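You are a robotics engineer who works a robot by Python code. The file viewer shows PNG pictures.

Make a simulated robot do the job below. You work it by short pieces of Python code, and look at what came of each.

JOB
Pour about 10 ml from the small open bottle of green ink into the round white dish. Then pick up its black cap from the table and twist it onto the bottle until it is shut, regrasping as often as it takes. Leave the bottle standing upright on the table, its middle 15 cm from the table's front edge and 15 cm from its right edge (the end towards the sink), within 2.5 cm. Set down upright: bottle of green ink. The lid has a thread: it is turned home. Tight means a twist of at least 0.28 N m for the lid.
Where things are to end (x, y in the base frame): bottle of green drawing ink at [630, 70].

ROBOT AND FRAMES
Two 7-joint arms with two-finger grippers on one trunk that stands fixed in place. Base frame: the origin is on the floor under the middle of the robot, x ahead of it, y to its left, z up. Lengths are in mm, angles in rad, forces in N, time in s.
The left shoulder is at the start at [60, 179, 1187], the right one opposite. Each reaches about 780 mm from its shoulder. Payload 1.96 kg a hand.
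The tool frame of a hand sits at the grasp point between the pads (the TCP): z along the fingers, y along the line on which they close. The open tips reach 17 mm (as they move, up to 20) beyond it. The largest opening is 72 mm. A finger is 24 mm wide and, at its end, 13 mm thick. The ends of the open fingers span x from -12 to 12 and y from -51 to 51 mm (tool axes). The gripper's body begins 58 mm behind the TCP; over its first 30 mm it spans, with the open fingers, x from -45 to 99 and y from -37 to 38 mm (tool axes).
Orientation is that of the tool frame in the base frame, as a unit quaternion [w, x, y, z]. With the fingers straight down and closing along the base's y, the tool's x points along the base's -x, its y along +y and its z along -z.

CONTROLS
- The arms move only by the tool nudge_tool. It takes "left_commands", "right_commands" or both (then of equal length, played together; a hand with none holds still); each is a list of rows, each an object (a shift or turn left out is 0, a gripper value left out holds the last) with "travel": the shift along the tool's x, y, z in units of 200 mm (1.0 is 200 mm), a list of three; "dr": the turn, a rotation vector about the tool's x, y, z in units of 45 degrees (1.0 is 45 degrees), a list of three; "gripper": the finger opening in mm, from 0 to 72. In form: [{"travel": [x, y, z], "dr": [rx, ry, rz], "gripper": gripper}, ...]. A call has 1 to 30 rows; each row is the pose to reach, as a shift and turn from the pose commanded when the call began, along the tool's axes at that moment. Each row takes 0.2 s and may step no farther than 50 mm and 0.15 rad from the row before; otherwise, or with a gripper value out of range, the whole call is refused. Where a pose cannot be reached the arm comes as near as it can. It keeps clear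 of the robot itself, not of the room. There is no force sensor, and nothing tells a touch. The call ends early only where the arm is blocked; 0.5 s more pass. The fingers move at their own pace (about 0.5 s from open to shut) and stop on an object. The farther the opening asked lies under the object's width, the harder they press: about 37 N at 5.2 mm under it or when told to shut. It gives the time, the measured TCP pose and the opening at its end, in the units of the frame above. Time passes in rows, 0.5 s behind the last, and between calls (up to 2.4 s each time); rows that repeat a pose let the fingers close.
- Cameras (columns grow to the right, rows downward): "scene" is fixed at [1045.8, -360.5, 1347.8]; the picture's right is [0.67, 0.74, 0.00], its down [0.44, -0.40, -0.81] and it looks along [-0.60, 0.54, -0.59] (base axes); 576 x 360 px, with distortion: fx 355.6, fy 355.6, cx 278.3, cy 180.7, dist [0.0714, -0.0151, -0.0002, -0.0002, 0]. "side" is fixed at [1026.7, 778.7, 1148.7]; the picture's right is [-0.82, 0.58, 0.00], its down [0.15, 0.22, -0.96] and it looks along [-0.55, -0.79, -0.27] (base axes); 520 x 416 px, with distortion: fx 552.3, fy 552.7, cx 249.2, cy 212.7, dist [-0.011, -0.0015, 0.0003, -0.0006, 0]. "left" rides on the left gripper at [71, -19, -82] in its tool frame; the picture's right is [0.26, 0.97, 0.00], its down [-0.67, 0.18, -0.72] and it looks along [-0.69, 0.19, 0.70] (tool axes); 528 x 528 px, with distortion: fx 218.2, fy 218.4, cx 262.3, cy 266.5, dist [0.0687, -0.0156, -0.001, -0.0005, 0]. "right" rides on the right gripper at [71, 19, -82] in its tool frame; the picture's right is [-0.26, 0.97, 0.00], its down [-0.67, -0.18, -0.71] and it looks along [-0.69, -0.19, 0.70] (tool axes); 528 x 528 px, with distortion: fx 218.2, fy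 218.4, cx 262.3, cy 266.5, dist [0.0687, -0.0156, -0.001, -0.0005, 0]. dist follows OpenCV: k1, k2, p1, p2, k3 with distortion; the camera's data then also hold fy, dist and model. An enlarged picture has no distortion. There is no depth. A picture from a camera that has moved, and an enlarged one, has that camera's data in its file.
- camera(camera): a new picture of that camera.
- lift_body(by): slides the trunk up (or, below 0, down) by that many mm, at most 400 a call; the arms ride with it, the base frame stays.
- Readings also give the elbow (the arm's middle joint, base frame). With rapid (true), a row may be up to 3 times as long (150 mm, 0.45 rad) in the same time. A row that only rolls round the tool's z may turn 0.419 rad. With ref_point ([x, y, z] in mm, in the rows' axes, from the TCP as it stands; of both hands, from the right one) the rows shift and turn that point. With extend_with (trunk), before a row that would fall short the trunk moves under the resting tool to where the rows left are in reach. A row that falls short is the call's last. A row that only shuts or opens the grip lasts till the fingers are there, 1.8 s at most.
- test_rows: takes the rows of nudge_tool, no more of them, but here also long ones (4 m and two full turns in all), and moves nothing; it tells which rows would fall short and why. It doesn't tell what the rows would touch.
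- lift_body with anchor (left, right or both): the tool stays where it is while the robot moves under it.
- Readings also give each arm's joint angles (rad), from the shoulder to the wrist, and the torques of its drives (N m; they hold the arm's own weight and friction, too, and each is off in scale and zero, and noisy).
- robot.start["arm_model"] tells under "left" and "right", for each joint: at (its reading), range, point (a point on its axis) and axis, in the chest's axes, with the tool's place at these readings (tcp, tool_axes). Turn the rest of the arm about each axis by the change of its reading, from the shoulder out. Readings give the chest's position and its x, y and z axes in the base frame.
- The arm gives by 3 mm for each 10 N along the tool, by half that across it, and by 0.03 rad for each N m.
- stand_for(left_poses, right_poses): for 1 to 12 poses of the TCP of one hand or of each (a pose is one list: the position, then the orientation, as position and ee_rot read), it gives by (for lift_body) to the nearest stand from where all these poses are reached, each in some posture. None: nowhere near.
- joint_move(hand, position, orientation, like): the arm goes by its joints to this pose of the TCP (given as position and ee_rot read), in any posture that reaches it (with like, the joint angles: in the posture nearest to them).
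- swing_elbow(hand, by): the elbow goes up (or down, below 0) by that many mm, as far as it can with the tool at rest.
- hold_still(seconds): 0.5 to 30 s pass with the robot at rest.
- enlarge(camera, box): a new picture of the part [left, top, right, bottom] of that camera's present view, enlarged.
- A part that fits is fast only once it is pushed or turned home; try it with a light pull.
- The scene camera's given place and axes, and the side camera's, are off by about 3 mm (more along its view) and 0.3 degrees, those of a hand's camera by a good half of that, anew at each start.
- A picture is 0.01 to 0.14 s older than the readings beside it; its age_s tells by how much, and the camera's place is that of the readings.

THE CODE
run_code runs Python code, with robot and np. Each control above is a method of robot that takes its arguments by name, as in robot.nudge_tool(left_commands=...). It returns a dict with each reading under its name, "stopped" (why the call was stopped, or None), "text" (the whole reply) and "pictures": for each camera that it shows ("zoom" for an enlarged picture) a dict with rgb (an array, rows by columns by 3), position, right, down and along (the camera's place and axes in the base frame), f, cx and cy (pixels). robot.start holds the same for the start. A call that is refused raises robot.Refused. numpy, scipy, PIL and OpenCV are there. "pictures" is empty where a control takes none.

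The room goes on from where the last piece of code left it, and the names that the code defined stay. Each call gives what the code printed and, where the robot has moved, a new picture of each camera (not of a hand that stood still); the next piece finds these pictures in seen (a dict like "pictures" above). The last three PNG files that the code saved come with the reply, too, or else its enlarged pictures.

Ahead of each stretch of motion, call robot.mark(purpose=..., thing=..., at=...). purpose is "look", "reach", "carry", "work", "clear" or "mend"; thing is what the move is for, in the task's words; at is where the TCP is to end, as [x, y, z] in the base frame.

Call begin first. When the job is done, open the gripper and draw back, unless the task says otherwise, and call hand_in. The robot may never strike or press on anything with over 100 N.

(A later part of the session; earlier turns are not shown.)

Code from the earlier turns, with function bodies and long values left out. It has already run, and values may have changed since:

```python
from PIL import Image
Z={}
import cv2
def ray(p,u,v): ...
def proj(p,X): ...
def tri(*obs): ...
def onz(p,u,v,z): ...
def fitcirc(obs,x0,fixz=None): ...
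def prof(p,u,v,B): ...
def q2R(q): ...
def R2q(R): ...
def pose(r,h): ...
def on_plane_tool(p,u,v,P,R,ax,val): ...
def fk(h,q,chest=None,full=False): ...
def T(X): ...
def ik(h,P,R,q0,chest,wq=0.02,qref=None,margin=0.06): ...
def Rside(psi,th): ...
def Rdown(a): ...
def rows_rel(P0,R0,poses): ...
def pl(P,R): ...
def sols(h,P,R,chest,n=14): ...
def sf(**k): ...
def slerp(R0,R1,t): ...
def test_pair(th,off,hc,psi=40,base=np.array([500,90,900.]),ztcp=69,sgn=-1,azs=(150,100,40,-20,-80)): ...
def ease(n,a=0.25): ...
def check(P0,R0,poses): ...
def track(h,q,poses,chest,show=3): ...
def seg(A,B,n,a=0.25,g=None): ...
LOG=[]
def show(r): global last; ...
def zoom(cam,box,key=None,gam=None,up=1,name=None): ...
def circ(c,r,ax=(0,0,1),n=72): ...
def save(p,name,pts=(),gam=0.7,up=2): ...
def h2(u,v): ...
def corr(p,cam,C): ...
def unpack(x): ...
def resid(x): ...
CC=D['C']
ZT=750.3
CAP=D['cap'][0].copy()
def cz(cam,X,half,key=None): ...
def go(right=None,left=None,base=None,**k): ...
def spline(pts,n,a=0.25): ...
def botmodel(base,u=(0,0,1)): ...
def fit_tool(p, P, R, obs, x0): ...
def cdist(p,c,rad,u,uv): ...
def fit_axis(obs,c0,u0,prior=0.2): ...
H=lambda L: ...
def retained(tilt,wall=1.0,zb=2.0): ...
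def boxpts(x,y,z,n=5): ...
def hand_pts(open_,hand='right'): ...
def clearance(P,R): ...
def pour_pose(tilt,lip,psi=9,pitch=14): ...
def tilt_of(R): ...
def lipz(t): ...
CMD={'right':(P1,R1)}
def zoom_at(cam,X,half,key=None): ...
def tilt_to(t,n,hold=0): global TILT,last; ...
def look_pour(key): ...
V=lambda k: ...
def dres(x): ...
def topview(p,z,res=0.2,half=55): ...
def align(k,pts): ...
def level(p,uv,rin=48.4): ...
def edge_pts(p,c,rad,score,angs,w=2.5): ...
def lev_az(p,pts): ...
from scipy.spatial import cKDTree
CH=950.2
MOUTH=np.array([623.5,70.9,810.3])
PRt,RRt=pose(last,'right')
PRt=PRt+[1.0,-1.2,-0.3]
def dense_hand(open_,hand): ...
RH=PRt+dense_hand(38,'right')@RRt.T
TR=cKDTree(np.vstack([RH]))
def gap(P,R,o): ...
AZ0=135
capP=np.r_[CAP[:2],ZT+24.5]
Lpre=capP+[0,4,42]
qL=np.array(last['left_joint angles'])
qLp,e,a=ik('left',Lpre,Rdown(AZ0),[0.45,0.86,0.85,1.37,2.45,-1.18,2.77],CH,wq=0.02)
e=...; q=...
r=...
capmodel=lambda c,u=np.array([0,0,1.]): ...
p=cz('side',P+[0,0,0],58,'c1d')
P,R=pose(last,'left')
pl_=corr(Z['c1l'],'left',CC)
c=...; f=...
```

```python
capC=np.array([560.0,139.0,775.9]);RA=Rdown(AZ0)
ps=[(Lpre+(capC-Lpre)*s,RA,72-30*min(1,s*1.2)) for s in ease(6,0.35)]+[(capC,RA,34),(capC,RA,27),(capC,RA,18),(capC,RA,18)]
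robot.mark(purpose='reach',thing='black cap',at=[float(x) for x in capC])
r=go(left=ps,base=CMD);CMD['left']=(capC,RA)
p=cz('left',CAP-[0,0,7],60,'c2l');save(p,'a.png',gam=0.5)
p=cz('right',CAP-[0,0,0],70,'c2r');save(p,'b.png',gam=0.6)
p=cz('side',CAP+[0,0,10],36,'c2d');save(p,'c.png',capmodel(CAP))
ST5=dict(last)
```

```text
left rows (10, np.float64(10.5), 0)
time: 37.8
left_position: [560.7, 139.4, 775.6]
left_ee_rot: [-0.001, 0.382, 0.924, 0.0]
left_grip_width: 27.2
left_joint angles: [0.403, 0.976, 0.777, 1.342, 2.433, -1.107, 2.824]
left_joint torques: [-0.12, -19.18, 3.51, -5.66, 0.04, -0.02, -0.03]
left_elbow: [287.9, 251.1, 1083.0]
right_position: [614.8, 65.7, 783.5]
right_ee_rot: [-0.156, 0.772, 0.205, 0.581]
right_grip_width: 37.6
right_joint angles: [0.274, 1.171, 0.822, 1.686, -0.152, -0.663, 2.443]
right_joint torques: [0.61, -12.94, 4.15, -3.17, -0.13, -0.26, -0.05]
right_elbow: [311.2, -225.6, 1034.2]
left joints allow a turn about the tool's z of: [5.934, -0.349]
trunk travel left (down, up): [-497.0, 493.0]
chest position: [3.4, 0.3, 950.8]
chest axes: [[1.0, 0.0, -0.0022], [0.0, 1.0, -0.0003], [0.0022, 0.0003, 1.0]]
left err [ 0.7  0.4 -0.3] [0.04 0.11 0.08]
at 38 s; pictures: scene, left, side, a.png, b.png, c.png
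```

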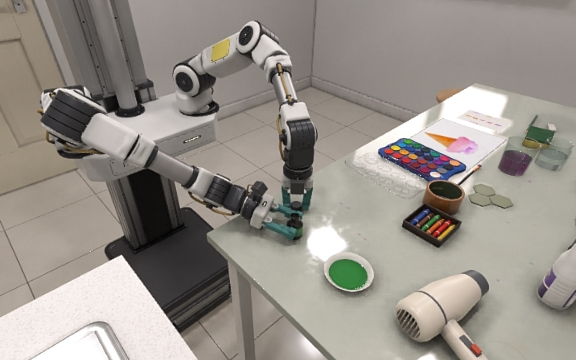

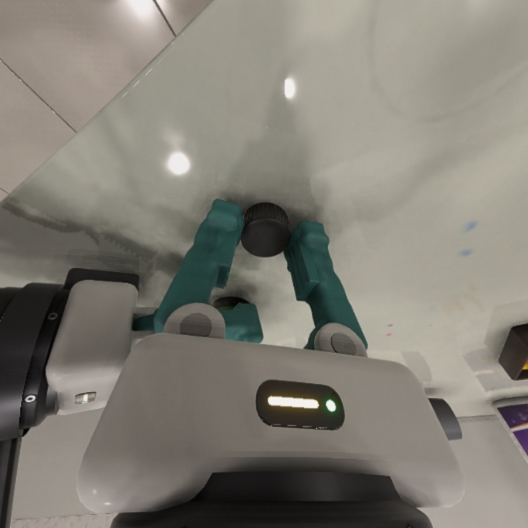

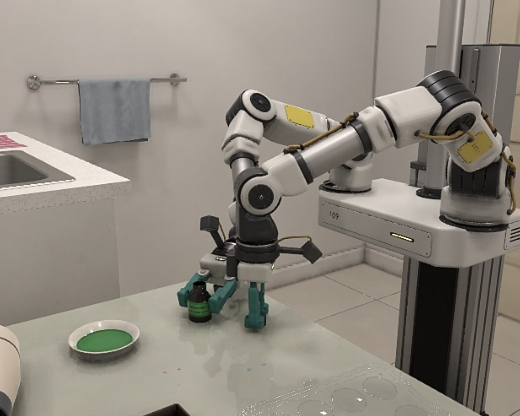

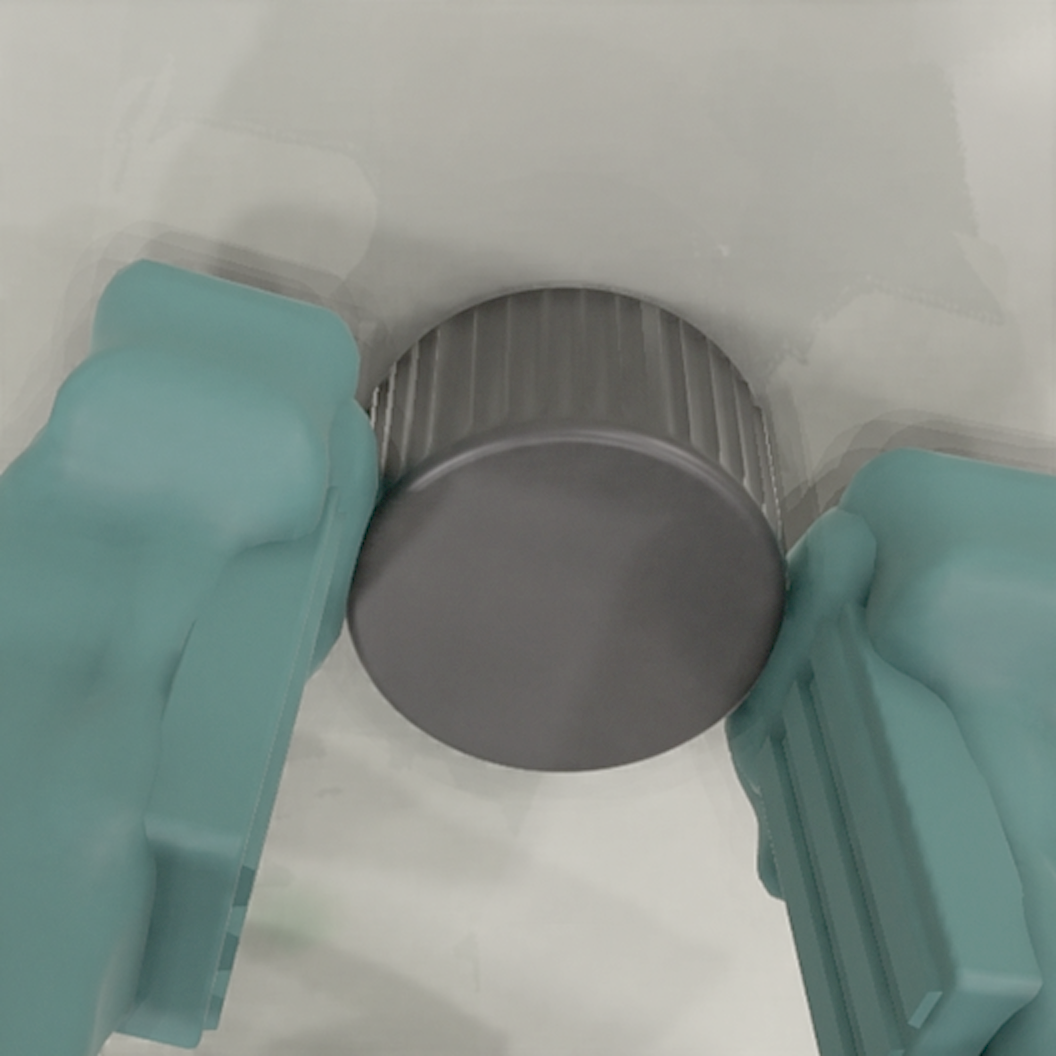

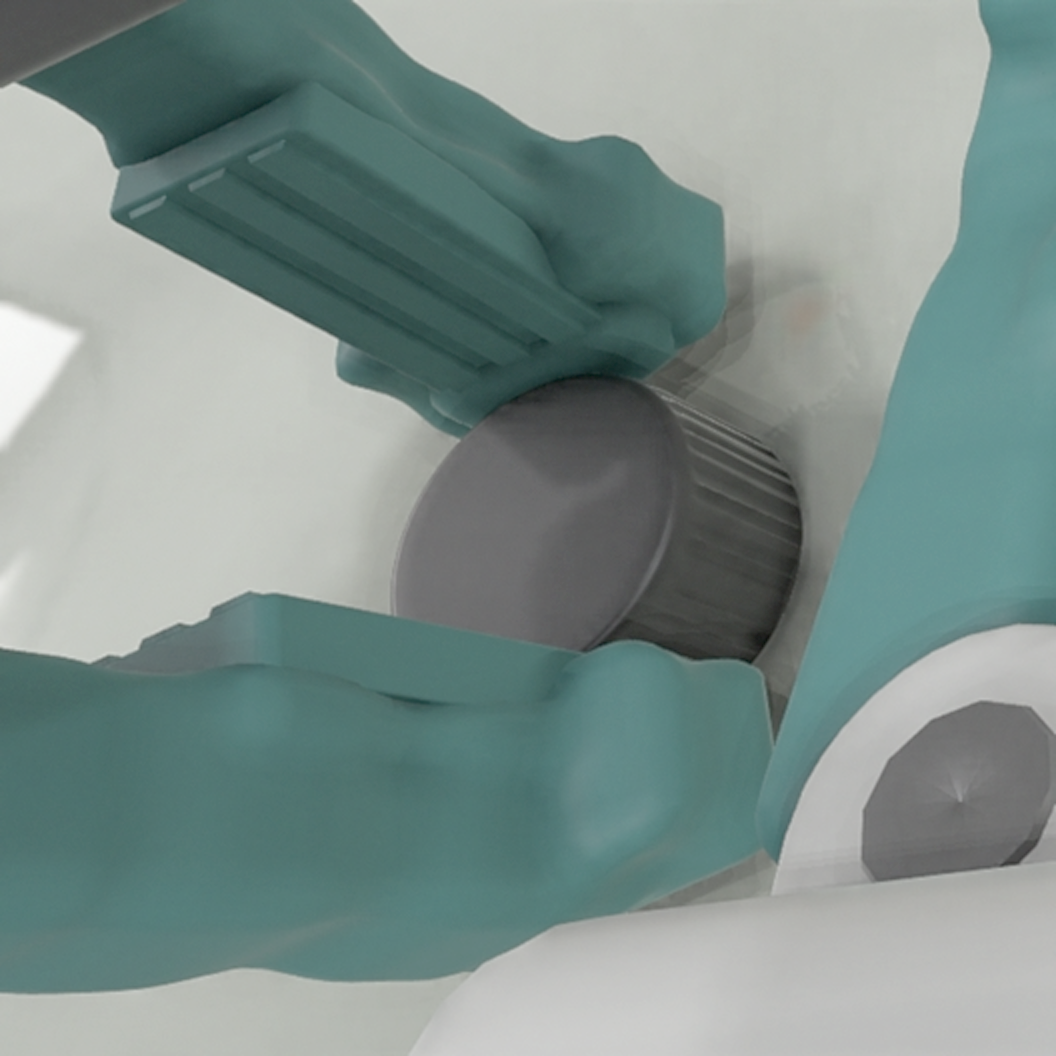

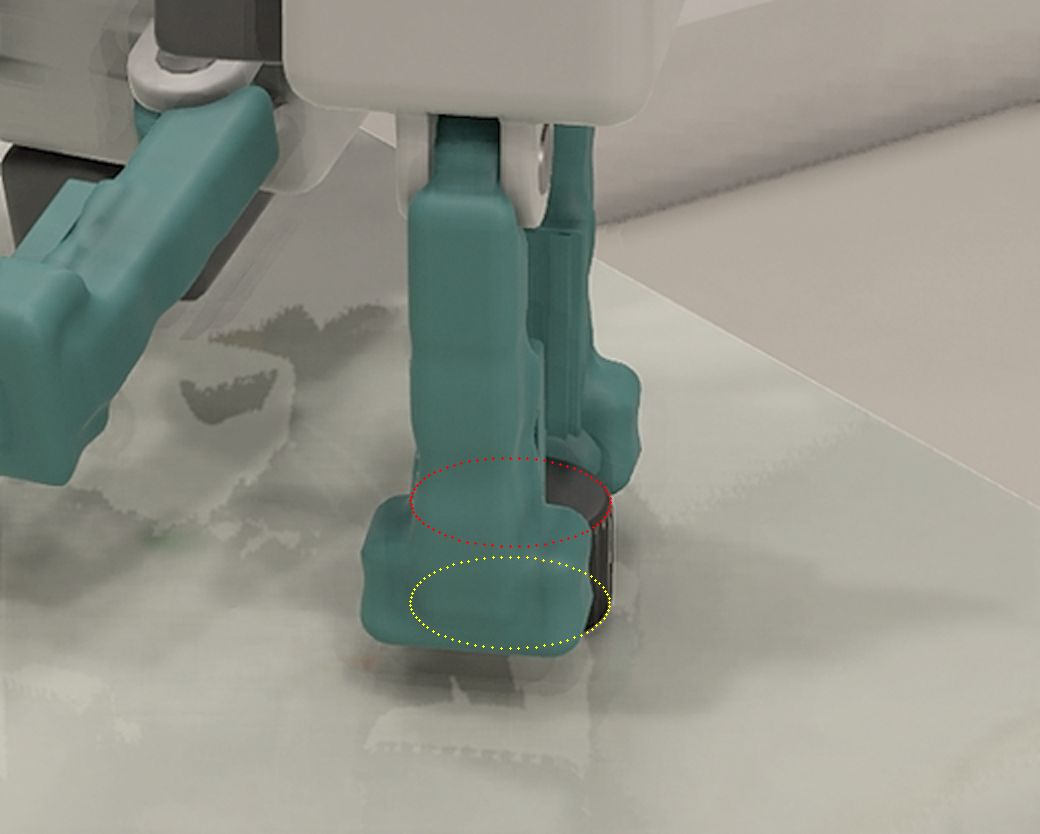

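```python
Lh=np.r_[MOUTH[:2],810.3+7+25.6]
pp,ss=spline([capC,capC+[2,-1,30],capC+[14,-13,64],capC+[40,-42,77],Lh+[-4,4,4],Lh],13,0.3)
ps=[(p,RA,None) for p in pp]
g=[gap(p,RA,27)[0] for p in pp];print(g,pp.round(0).tolist())
t=robot.test_rows(left_commands=rows_rel(*CMD['left'],ps))['text'];print(t)
assert min(g)>8 and t.startswith('every')
robot.mark(purpose='carry',thing='black cap',at=[float(x) for x in Lh])
r=go(left=ps,base=CMD);CMD['left']=(Lh,RA)
def look_cap(key):
    X=MOUTH+[0,0,6]
    p=cz('right',X,62,key+'r');save(p,'a.png',gam=0.5)
    p=cz('scene',X,24,key+'s');save(p,'b.png',gam=0.5)
    p=cz('side',X,30,key+'d');save(p,'c.png',gam=0.5)
    cz('left',X,60,key+'l')
look_cap('k1')
```

```text
[26.2, 29.8, 36.7, 34.7, 30.3, 27.0, 24.3, 24.8, 25.6, 25.1, 24.1, 23.7, 23.6] [[560.0, 139.0, 778.0], [560.0, 139.0, 784.0], [561.0, 139.0, 794.0], [562.0, 138.0, 809.0], [566.0, 134.0, 824.0], [573.0, 128.0, 838.0], [581.0, 118.0, 847.0], [592.0, 106.0, 852.0], [603.0, 94.0, 853.0], [612.0, 83.0, 851.0], [619.0, 76.0, 848.0], [622.0, 72.0, 844.0], [624.0, 71.0, 843.0]]
every row is in reach
left rows (13, np.float64(16.9), 0)
time: 40.9
left_position: [625.8, 70.0, 843.0]
left_ee_rot: [-0.002, 0.382, 0.924, 0.0]
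left_grip_width: 27.2
left_joint angles: [0.024, 1.203, 0.771, 0.574, 2.429, -1.51, 2.721]
left_joint torques: [-0.12, -23.05, 2.12, -5.97, 0.08, 0.05, -0.01]
left_elbow: [319.6, 163.6, 1026.3]
right_position: [614.8, 65.6, 783.5]
right_ee_rot: [-0.156, 0.772, 0.205, 0.581]
right_grip_width: 37.6
right_joint angles: [0.274, 1.171, 0.822, 1.688, -0.152, -0.665, 2.443]
right_joint torques: [0.54, -12.84, 3.82, -3.37, -0.11, -0.23, -0.03]
right_elbow: [311.2, -225.6, 1034.2]
left joints allow a turn about the tool's z of: [5.76, -0.349]
trunk travel left (down, up): [-497.0, 493.0]
chest position: [3.6, -0.0, 950.9]
chest axes: [[1.0, 0.0, -0.0024], [0.0, 1.0, 0.0], [0.0024, 0.0, 1.0]]
left err [ 2.3 -0.9  0.1] [0.09 0.21 0.08]
at 41 s; pictures: scene, left, side, a.png, b.png, c.png
```

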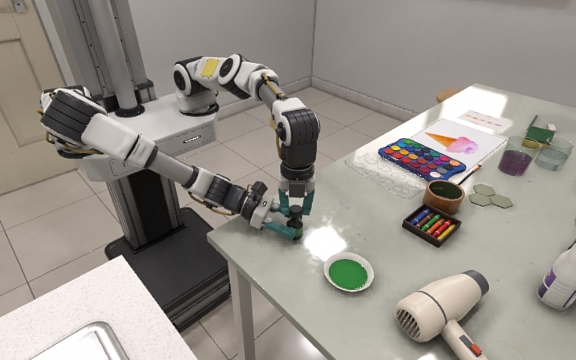

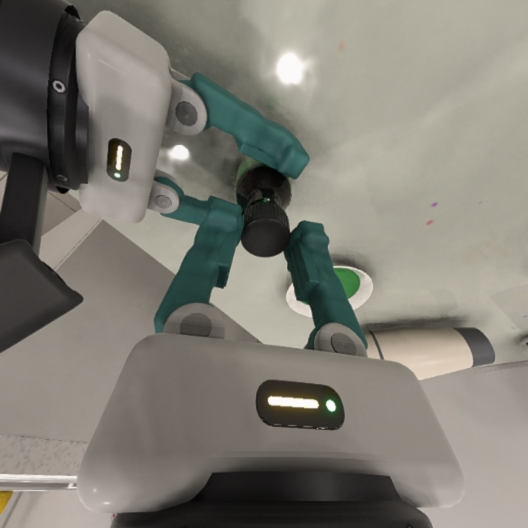

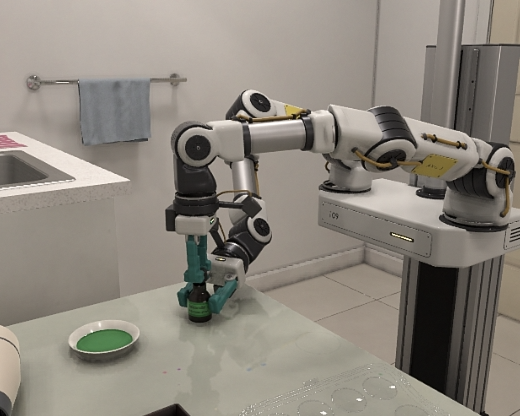

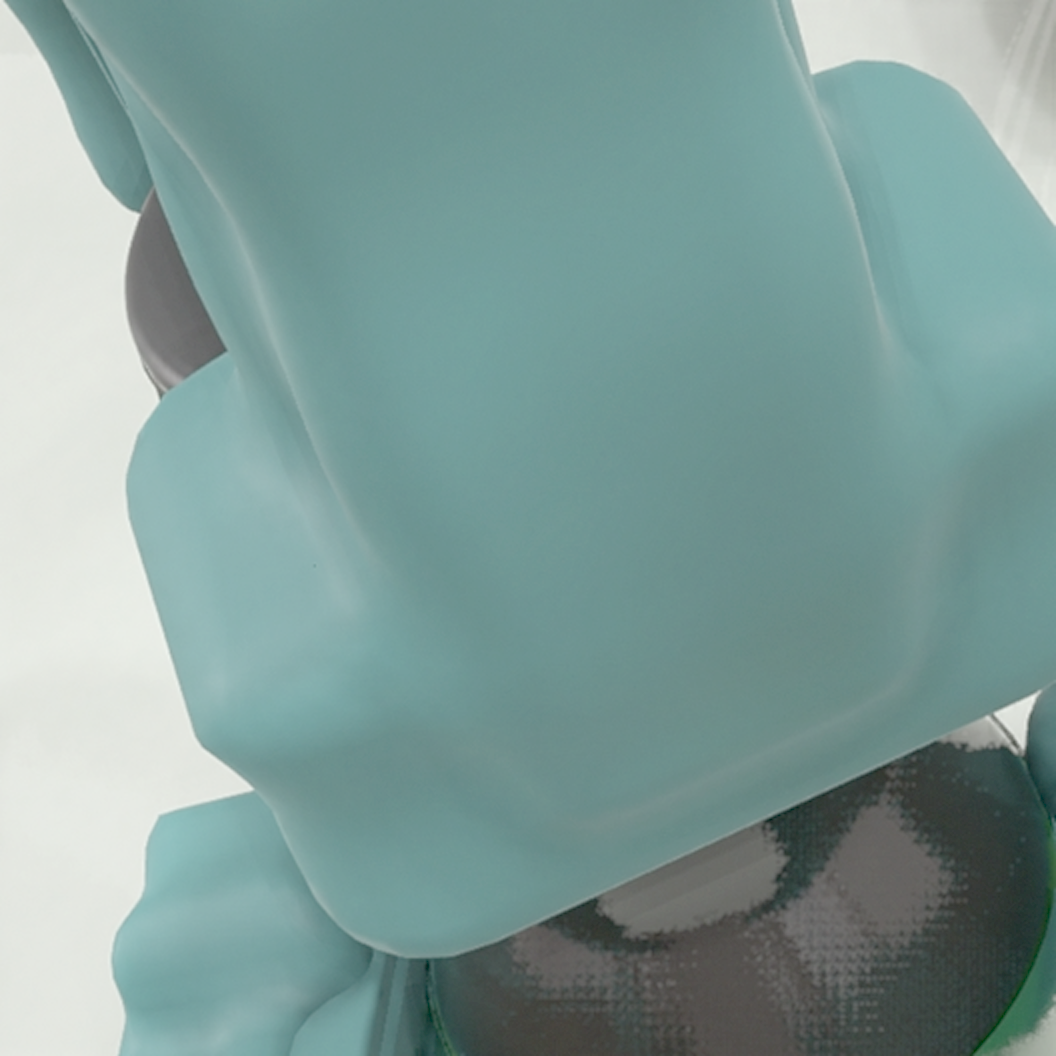

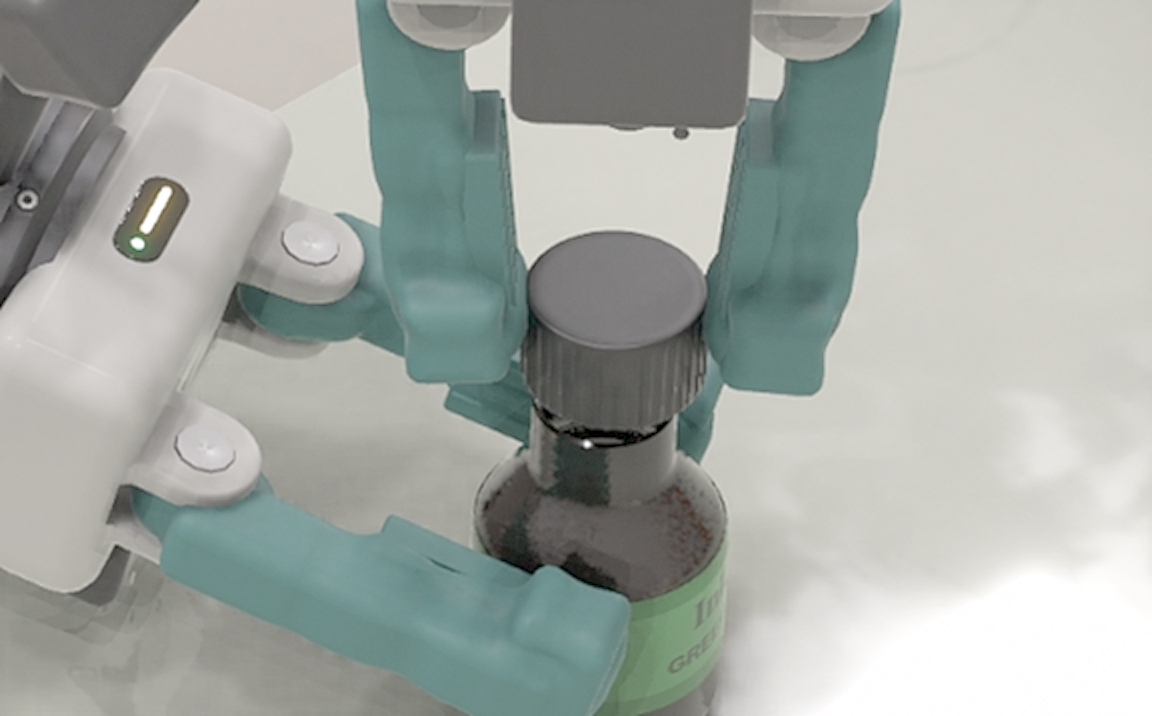

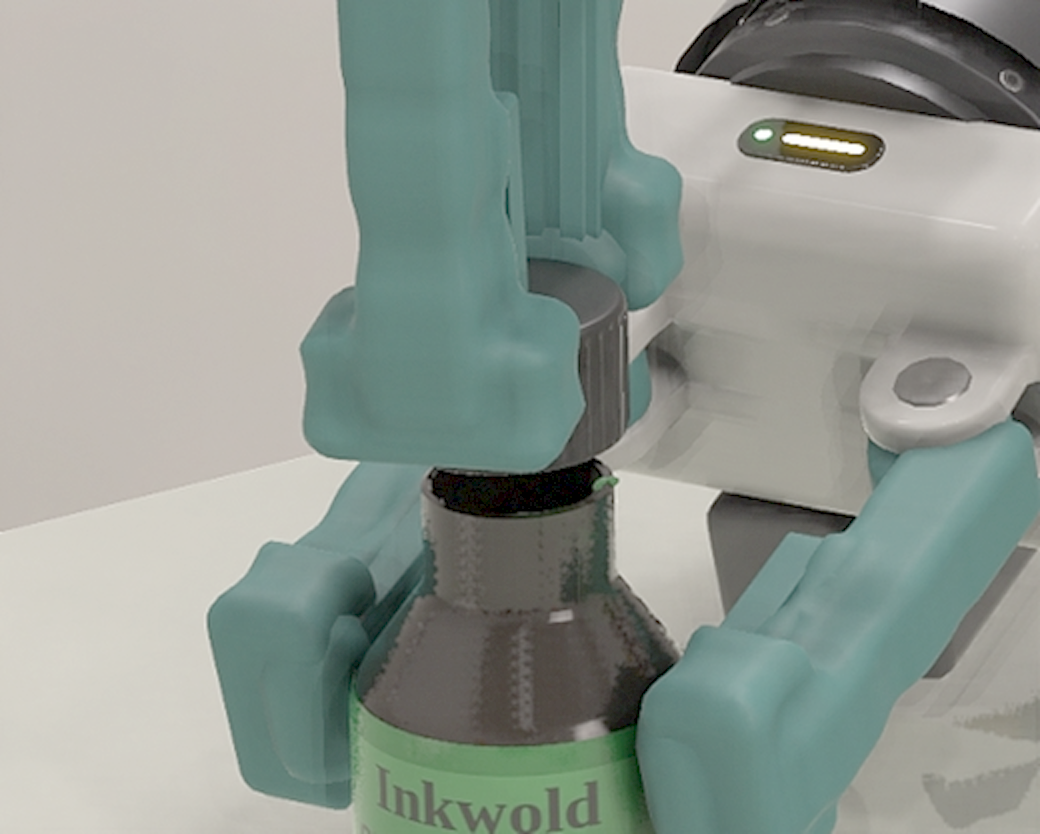

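```python
ks,kd=V('k1s'),V('k1d')
capo=[(ks,0.7,13.7,H([(527,292),(560,243),(618,230),(680,250),(708,295)])),(ks,15.2,13.7,H([(550,412),(610,431),(680,412)])),(kd,0.7,13.7,H([(540,259),(590,268),(627,298)])),(kd,15.2,13.7,H([(600,452),(622,438)]))]
c1,u1,f=fit_axis(capo,[625,70,833],[0,0,1],prior=0.02);print('cap',c1,u1,f)
boto=[(kd,0,11,H([(421,484),(470,513),(520,517),(580,510),(614,484)])),(kd,24.4,19.3,H([(400,728),(520,745),(620,732)])),(ks,0,11,H([(560,441),(603,452),(650,438)])),(ks,24.4,19.3,H([(473,520),(727,525),(690,580)]))]
c0,u0,f=fit_axis(boto,MOUTH,[0,0,1],prior=0.005);print('mouth',c0,u0,f)
def lat(p,uv,X):
    o,d=ray(p,*h2(*uv));n=np.cross(d,[0,0,1]);n/=np.linalg.norm(n);return round(float((o-X)@n),2),n.round(2)
print('scene neck',lat(ks,(531,455),MOUTH),lat(ks,(676,455),MOUTH),'cap',lat(ks,(524,345),MOUTH),lat(ks,(706,345),MOUTH))
print('side neck',lat(kd,(423,540),MOUTH),lat(kd,(615,540),MOUTH),'cap right',lat(kd,(629,370),MOUTH))
save(corr(Z['k1l'],'left',CC),'a.png',gam=0.45)
```

```text
cap [624.849  70.431 832.571] [ 0.066 -0.002  0.998] [ 0.26  0.18 -0.16 -0.18  0.2  -0.35 -0.36 -0.25 -0.22 -0.15 -0.51  0.06 -0.07 -0.66 -0.05]
mouth [622.882  69.684 810.163] [-0.003 -0.008  1.   ] [ 0.01  0.18  0.07 -0.33 -0.14  0.3   0.31 -0.05 -0.2  -0.49 -0.13  0.04 -0.45  0.09  0.1   0.32]
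scene neck (-11.66, array([ 0.7 ,  0.71, -0.  ])) (10.38, array([ 0.73,  0.69, -0.  ])) cap (-13.1, array([ 0.7 ,  0.71, -0.  ])) (14.11, array([ 0.73,  0.68, -0.  ]))
side neck (-11.01, array([-0.88,  0.48,  0.  ])) (10.87, array([-0.86,  0.51,  0.  ])) cap right (12.86, array([-0.86,  0.51,  0.  ]))
at 41 s; pictures: a.png
```

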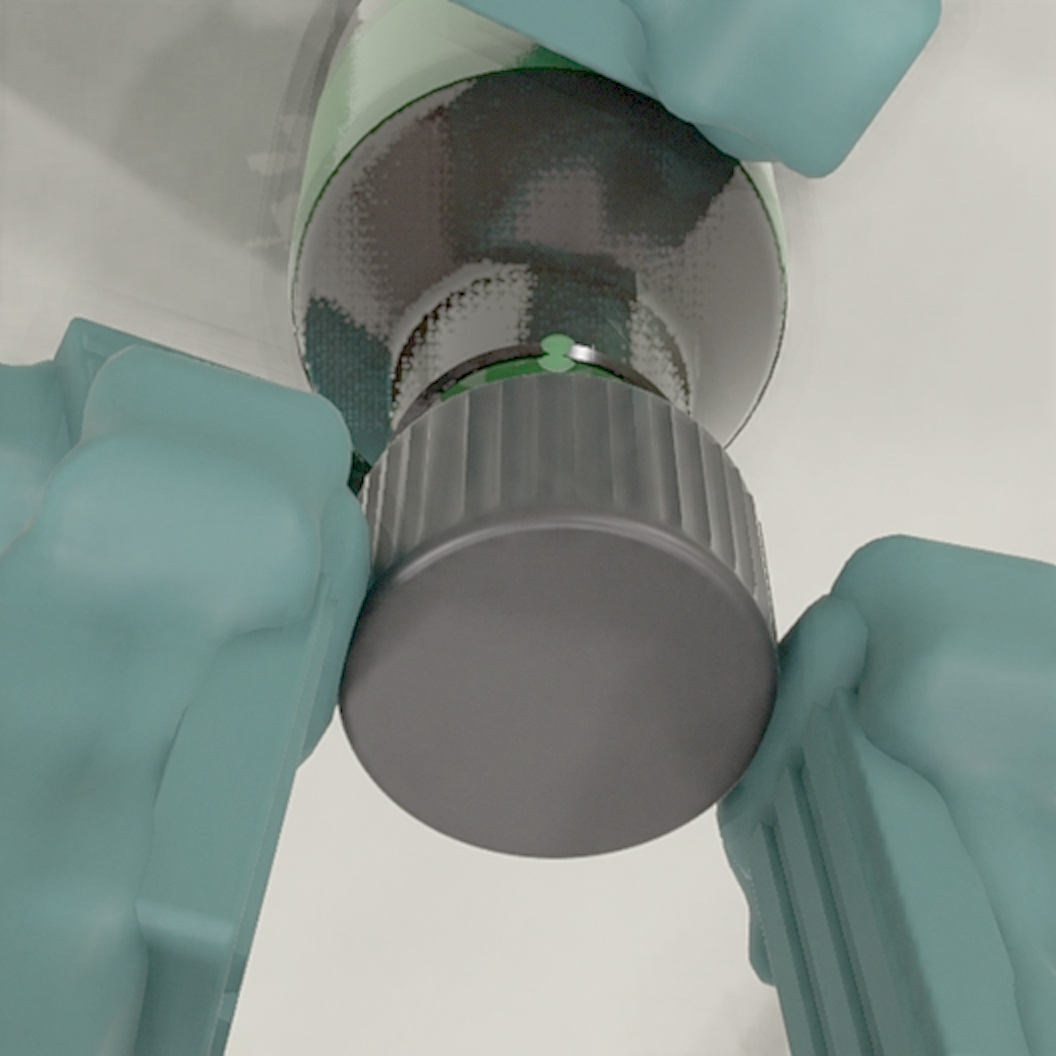

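```python
LXY=Lh[:2]+[-1.1,-0.5]
ps=[(np.r_[LXY,z],RA,None) for z in (841.5,839,836,833,830.5,829)]
robot.mark(purpose='carry',thing='black cap',at=[float(x) for x in ps[-1][0]])
r=go(left=ps,base=CMD);CMD['left']=ps[-1][:2]
def look_cap(key,right=False):
    X=MOUTH+[0,0,0]
    p=cz('left',X,55,key+'l');save(p,'a.png',gam=0.5)
    p=cz('scene',X,24,key+'s');save(p,'b.png',gam=0.5)
    p=cz('side',X,30,key+'d');save(p,'c.png',gam=0.5)
    p=cz('right',X,62,key+'r')
    if right: save(p,'a.png',gam=0.5)
look_cap('k2')
```

```text
left rows (6, np.float64(3.0), 0)
time: 42.3
left_position: [623.6, 70.1, 828.1]
left_ee_rot: [-0.001, 0.382, 0.924, 0.0]
left_grip_width: 27.2
left_joint angles: [0.047, 1.199, 0.771, 0.639, 2.428, -1.464, 2.742]
left_joint torques: [-0.14, -22.42, 2.38, -6.1, 0.02, 0.02, 0.0]
left_elbow: [320.7, 166.1, 1023.8]
right_position: [614.9, 65.6, 783.4]
right_ee_rot: [-0.156, 0.772, 0.205, 0.581]
right_grip_width: 37.6
right_joint angles: [0.274, 1.171, 0.822, 1.688, -0.152, -0.665, 2.443]
right_joint torques: [0.96, -12.88, 3.92, -2.94, -0.14, -0.27, -0.07]
right_elbow: [311.2, -225.6, 1034.2]
left joints allow a turn about the tool's z of: [5.76, -0.349]
trunk travel left (down, up): [-497.0, 493.0]
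chest position: [3.7, -0.0, 950.9]
chest axes: [[1.0, 0.0, -0.0025], [0.0, 1.0, 0.0], [0.0025, 0.0, 1.0]]
left err [ 1.2 -0.3 -0.9] [0.04 0.11 0.08]
at 42 s; pictures: scene, left, side, a.png, b.png, c.png
```

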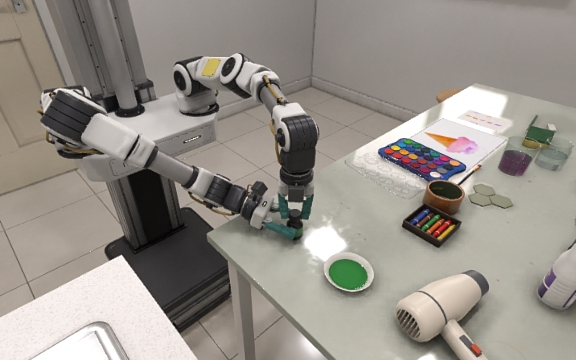

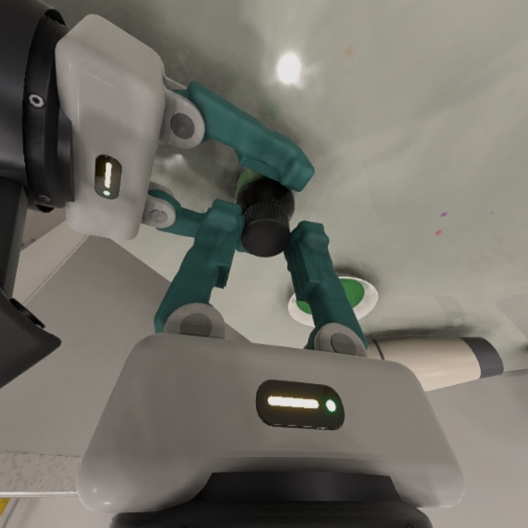

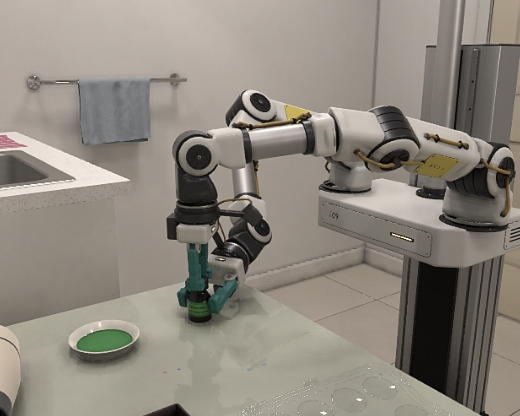

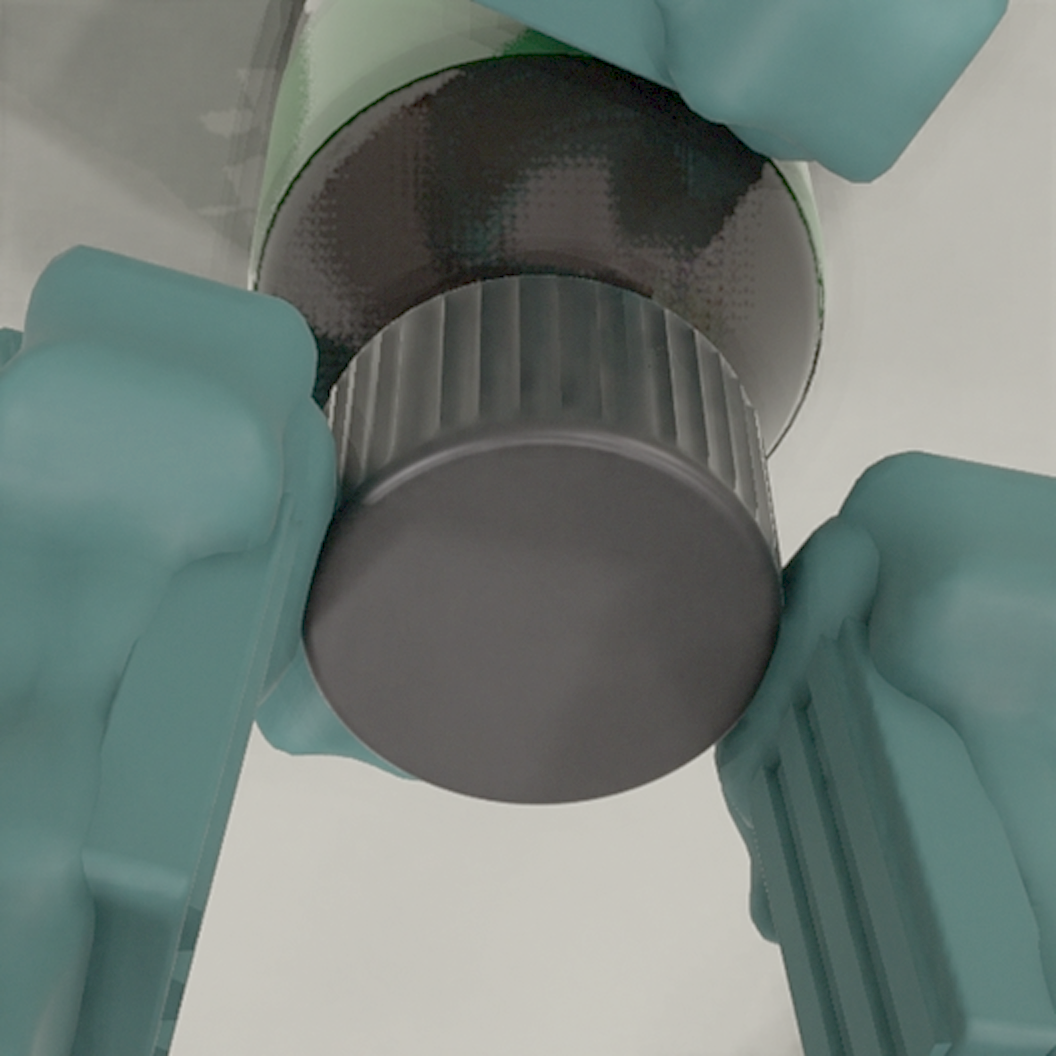

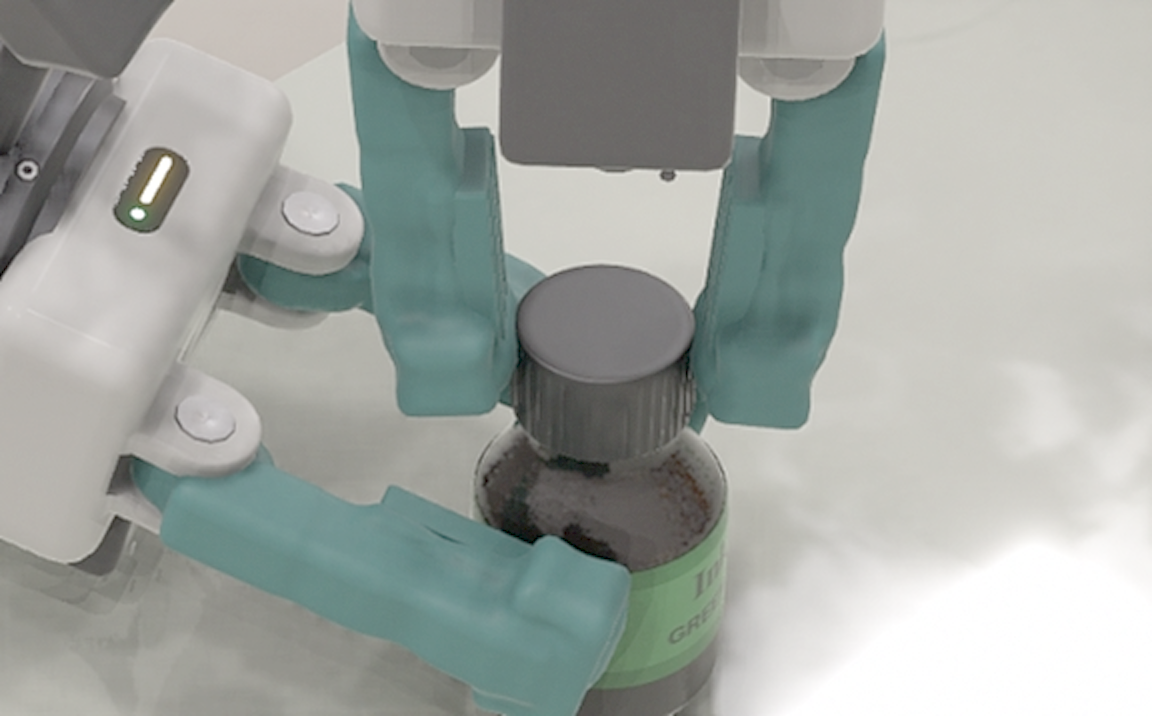

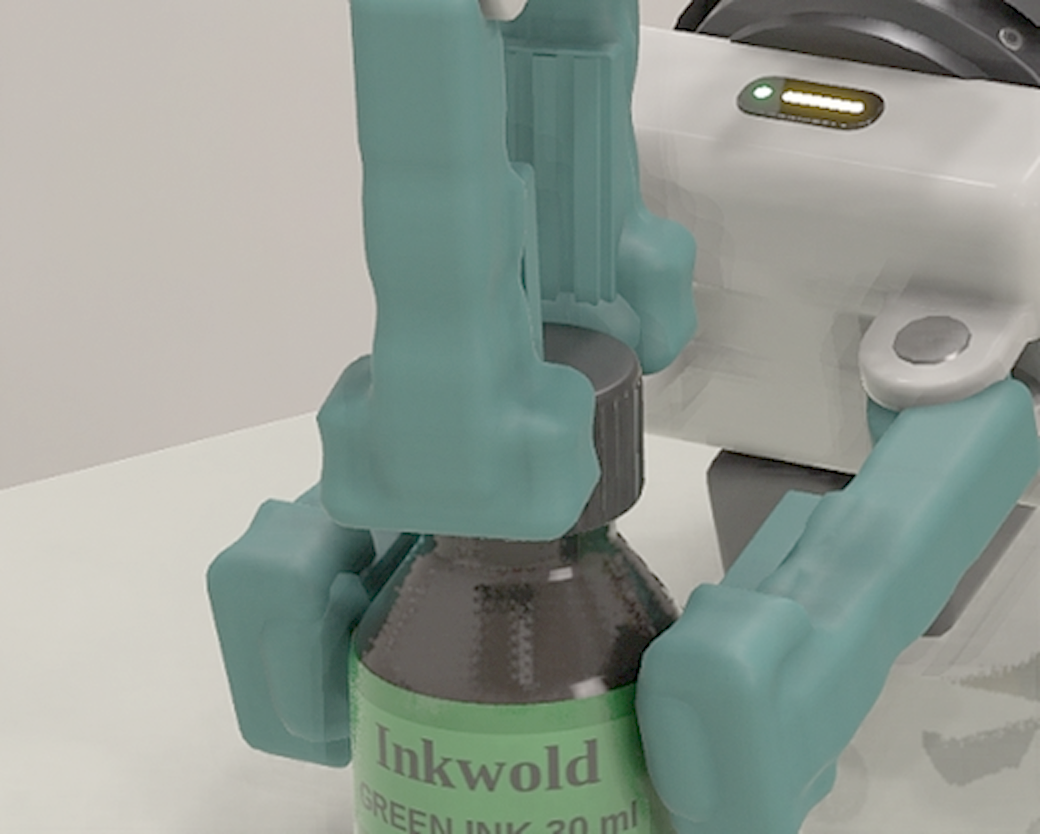

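```python
def brief(r):
    P,R=pose(r,'left');az=np.degrees(np.arctan2(R[1,0],R[0,0]))
    print('t',r['time'],'stop',r['stopped'],'L',P,'az',round(az,2),'grip',r['left_grip_width'],r['right_grip_width'],'\n  tauL',r['left_joint torques'],'q7',r['left_joint angles'][6],'\n  tauR',r['right_joint torques'],'R',r['right_position'],r['right_ee_rot'])
def goL(ps):
    global last
    P0,R0=CMD['left'];r=robot.nudge_tool(left_commands=rows_rel(P0,R0,ps));last=r;LOG.append({k:v for k,v in r.items() if k!='pictures'})
    CMD['left']=ps[-1][:2];brief(r);return r
ps=[(np.r_[LXY,z],RA,None) for z in (827.5,826.3,826)]
robot.mark(purpose='work',thing='set the black cap on the bottle',at=[float(x) for x in ps[-1][0]])
r=goL(ps);look_cap('k3')
```

```text
t 43.0 stop None L [624.1  70.4 825.9] az 135.08 grip 27.2 37.6 
  tauL [-0.29, -21.05, 2.43, -4.44, 0.22, -0.54, 0.0] q7 2.747 
  tauR [0.96, -12.62, 3.76, -3.41, 0.02, -0.26, -0.02] R [614.5, 65.7, 783.4] [-0.156, 0.771, 0.205, 0.582]
at 43 s; pictures: scene, side, a.png, b.png, c.png
```

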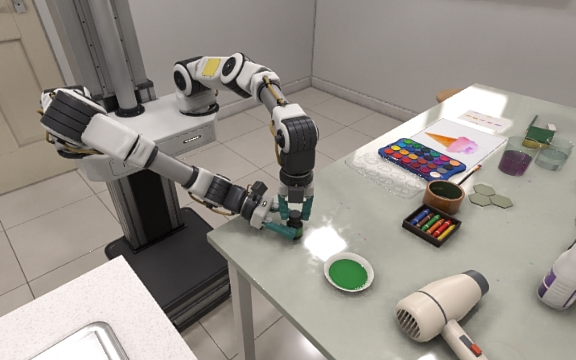

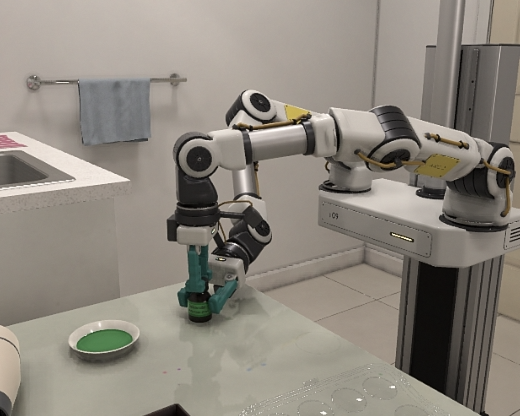

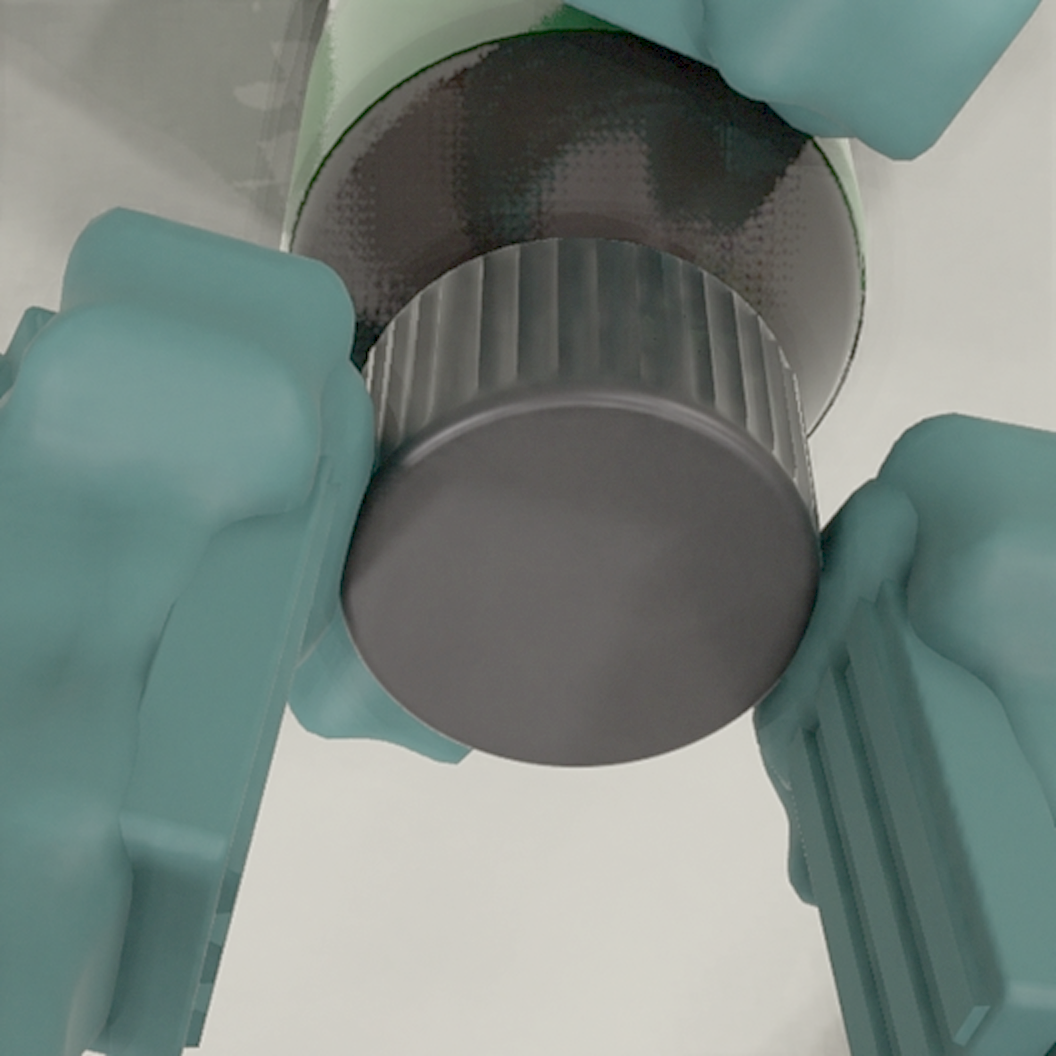

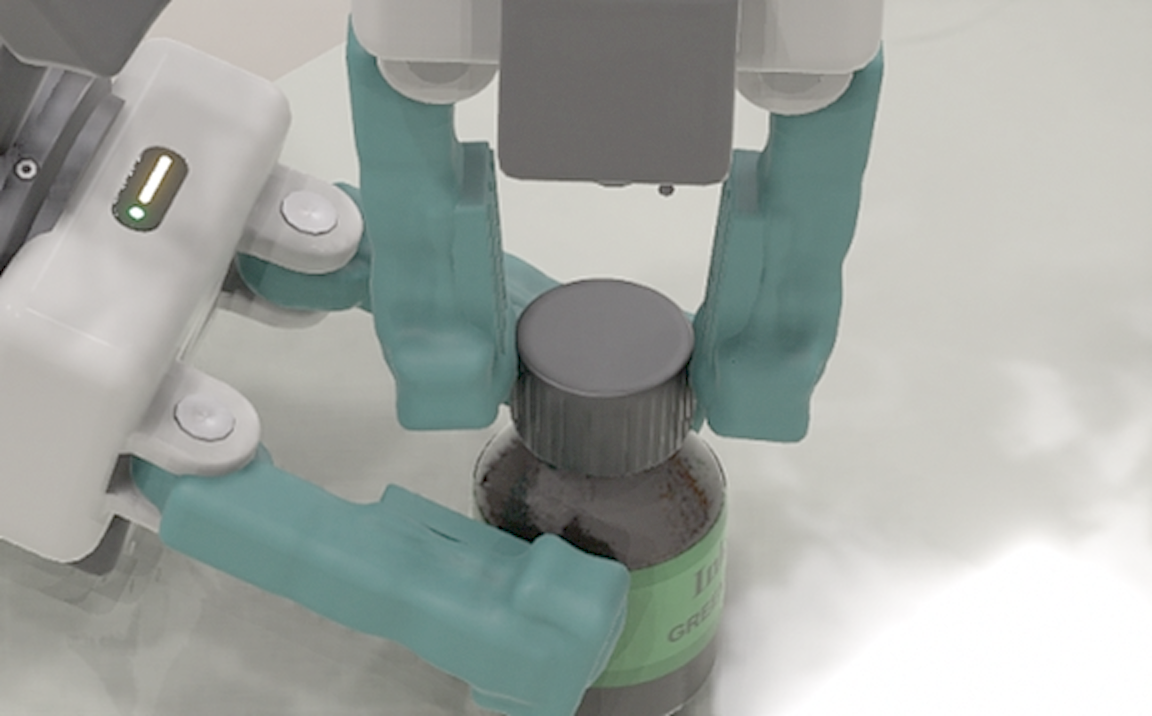

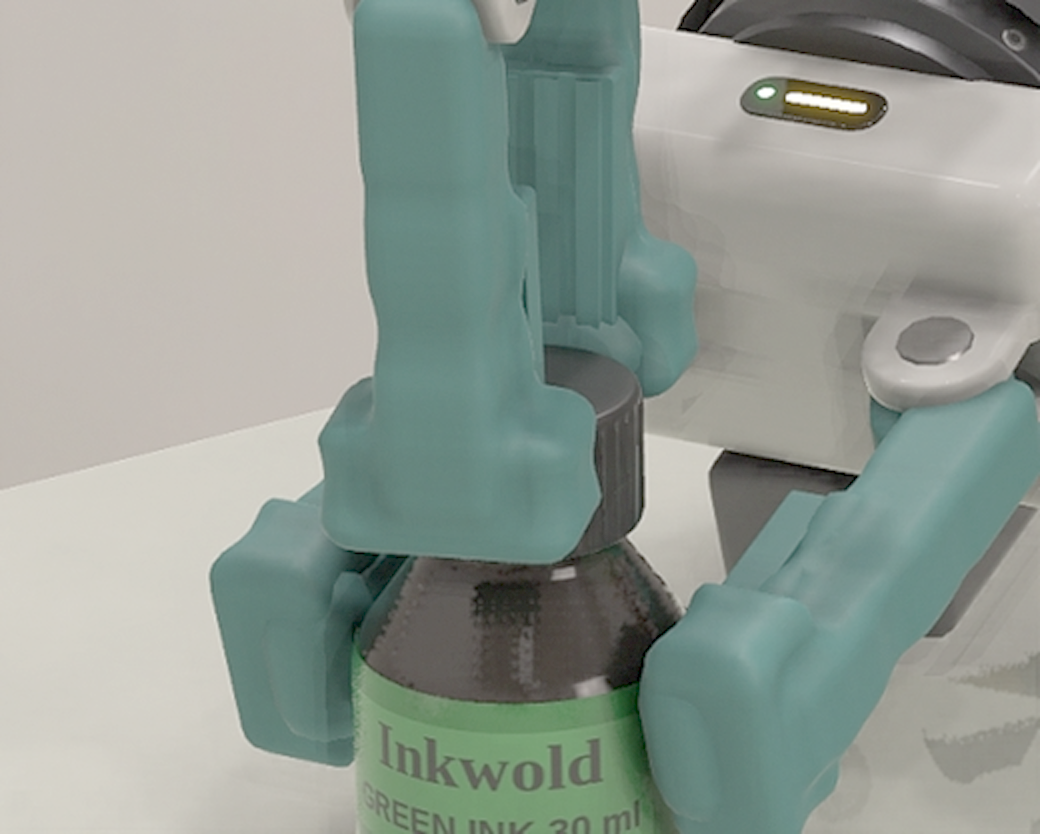

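```python
PRn,RRn=pose(last,'right');PLn,RLn=pose(last,'left')
camc=PRn+RRn@np.array([82,20,-88])
Xs=PLn+dense_hand(27,'left')@RLn.T
rt=np.array([-.26,.97,0]);upv=np.array([.67,.18,.71]);bk=np.array([.69,.19,-.70])
g=boxpts((-12.5,12.5),(-12.5,12.5),(0,25),2);cube=PRn+(np.array([71,19,-82])+g@np.stack([rt,upv,bk]))@RRn.T
print(np.c_[cube,np.linalg.norm(cube[:,:2]-PLn[:2],axis=1)].round(1))
sweep=circ(PLn+[0,0,57],47.7)
def save2(p,name,pts):
    save(p,name,pts,gam=0.6);a=np.array(Image.open(name))
    for u,v in proj(p,cube): cv2.circle(a,(int(u*2),int(v*2)),4,(0,255,0),1)
    Image.fromarray(a).save(name)
p=cz('scene',camc+[25,25,-10],30,'w1s');save2(p,'a.png',[sweep])
p=cz('left',camc,110,'w1l');save2(p,'b.png',[sweep])
```

```text
[[556.7  27.  871.6  80.2]
 [548.6  16.8 893.   92.6]
 [567.2   5.1 865.3  86.6]
 [559.1  -5.1 886.7  99.6]
 [577.7  33.9 882.9  59. ]
 [569.6  23.7 904.2  71.8]
 [588.3  11.9 876.6  68.6]
 [580.1   1.8 897.9  81.5]]
at 43 s; pictures: a.png, b.png
```

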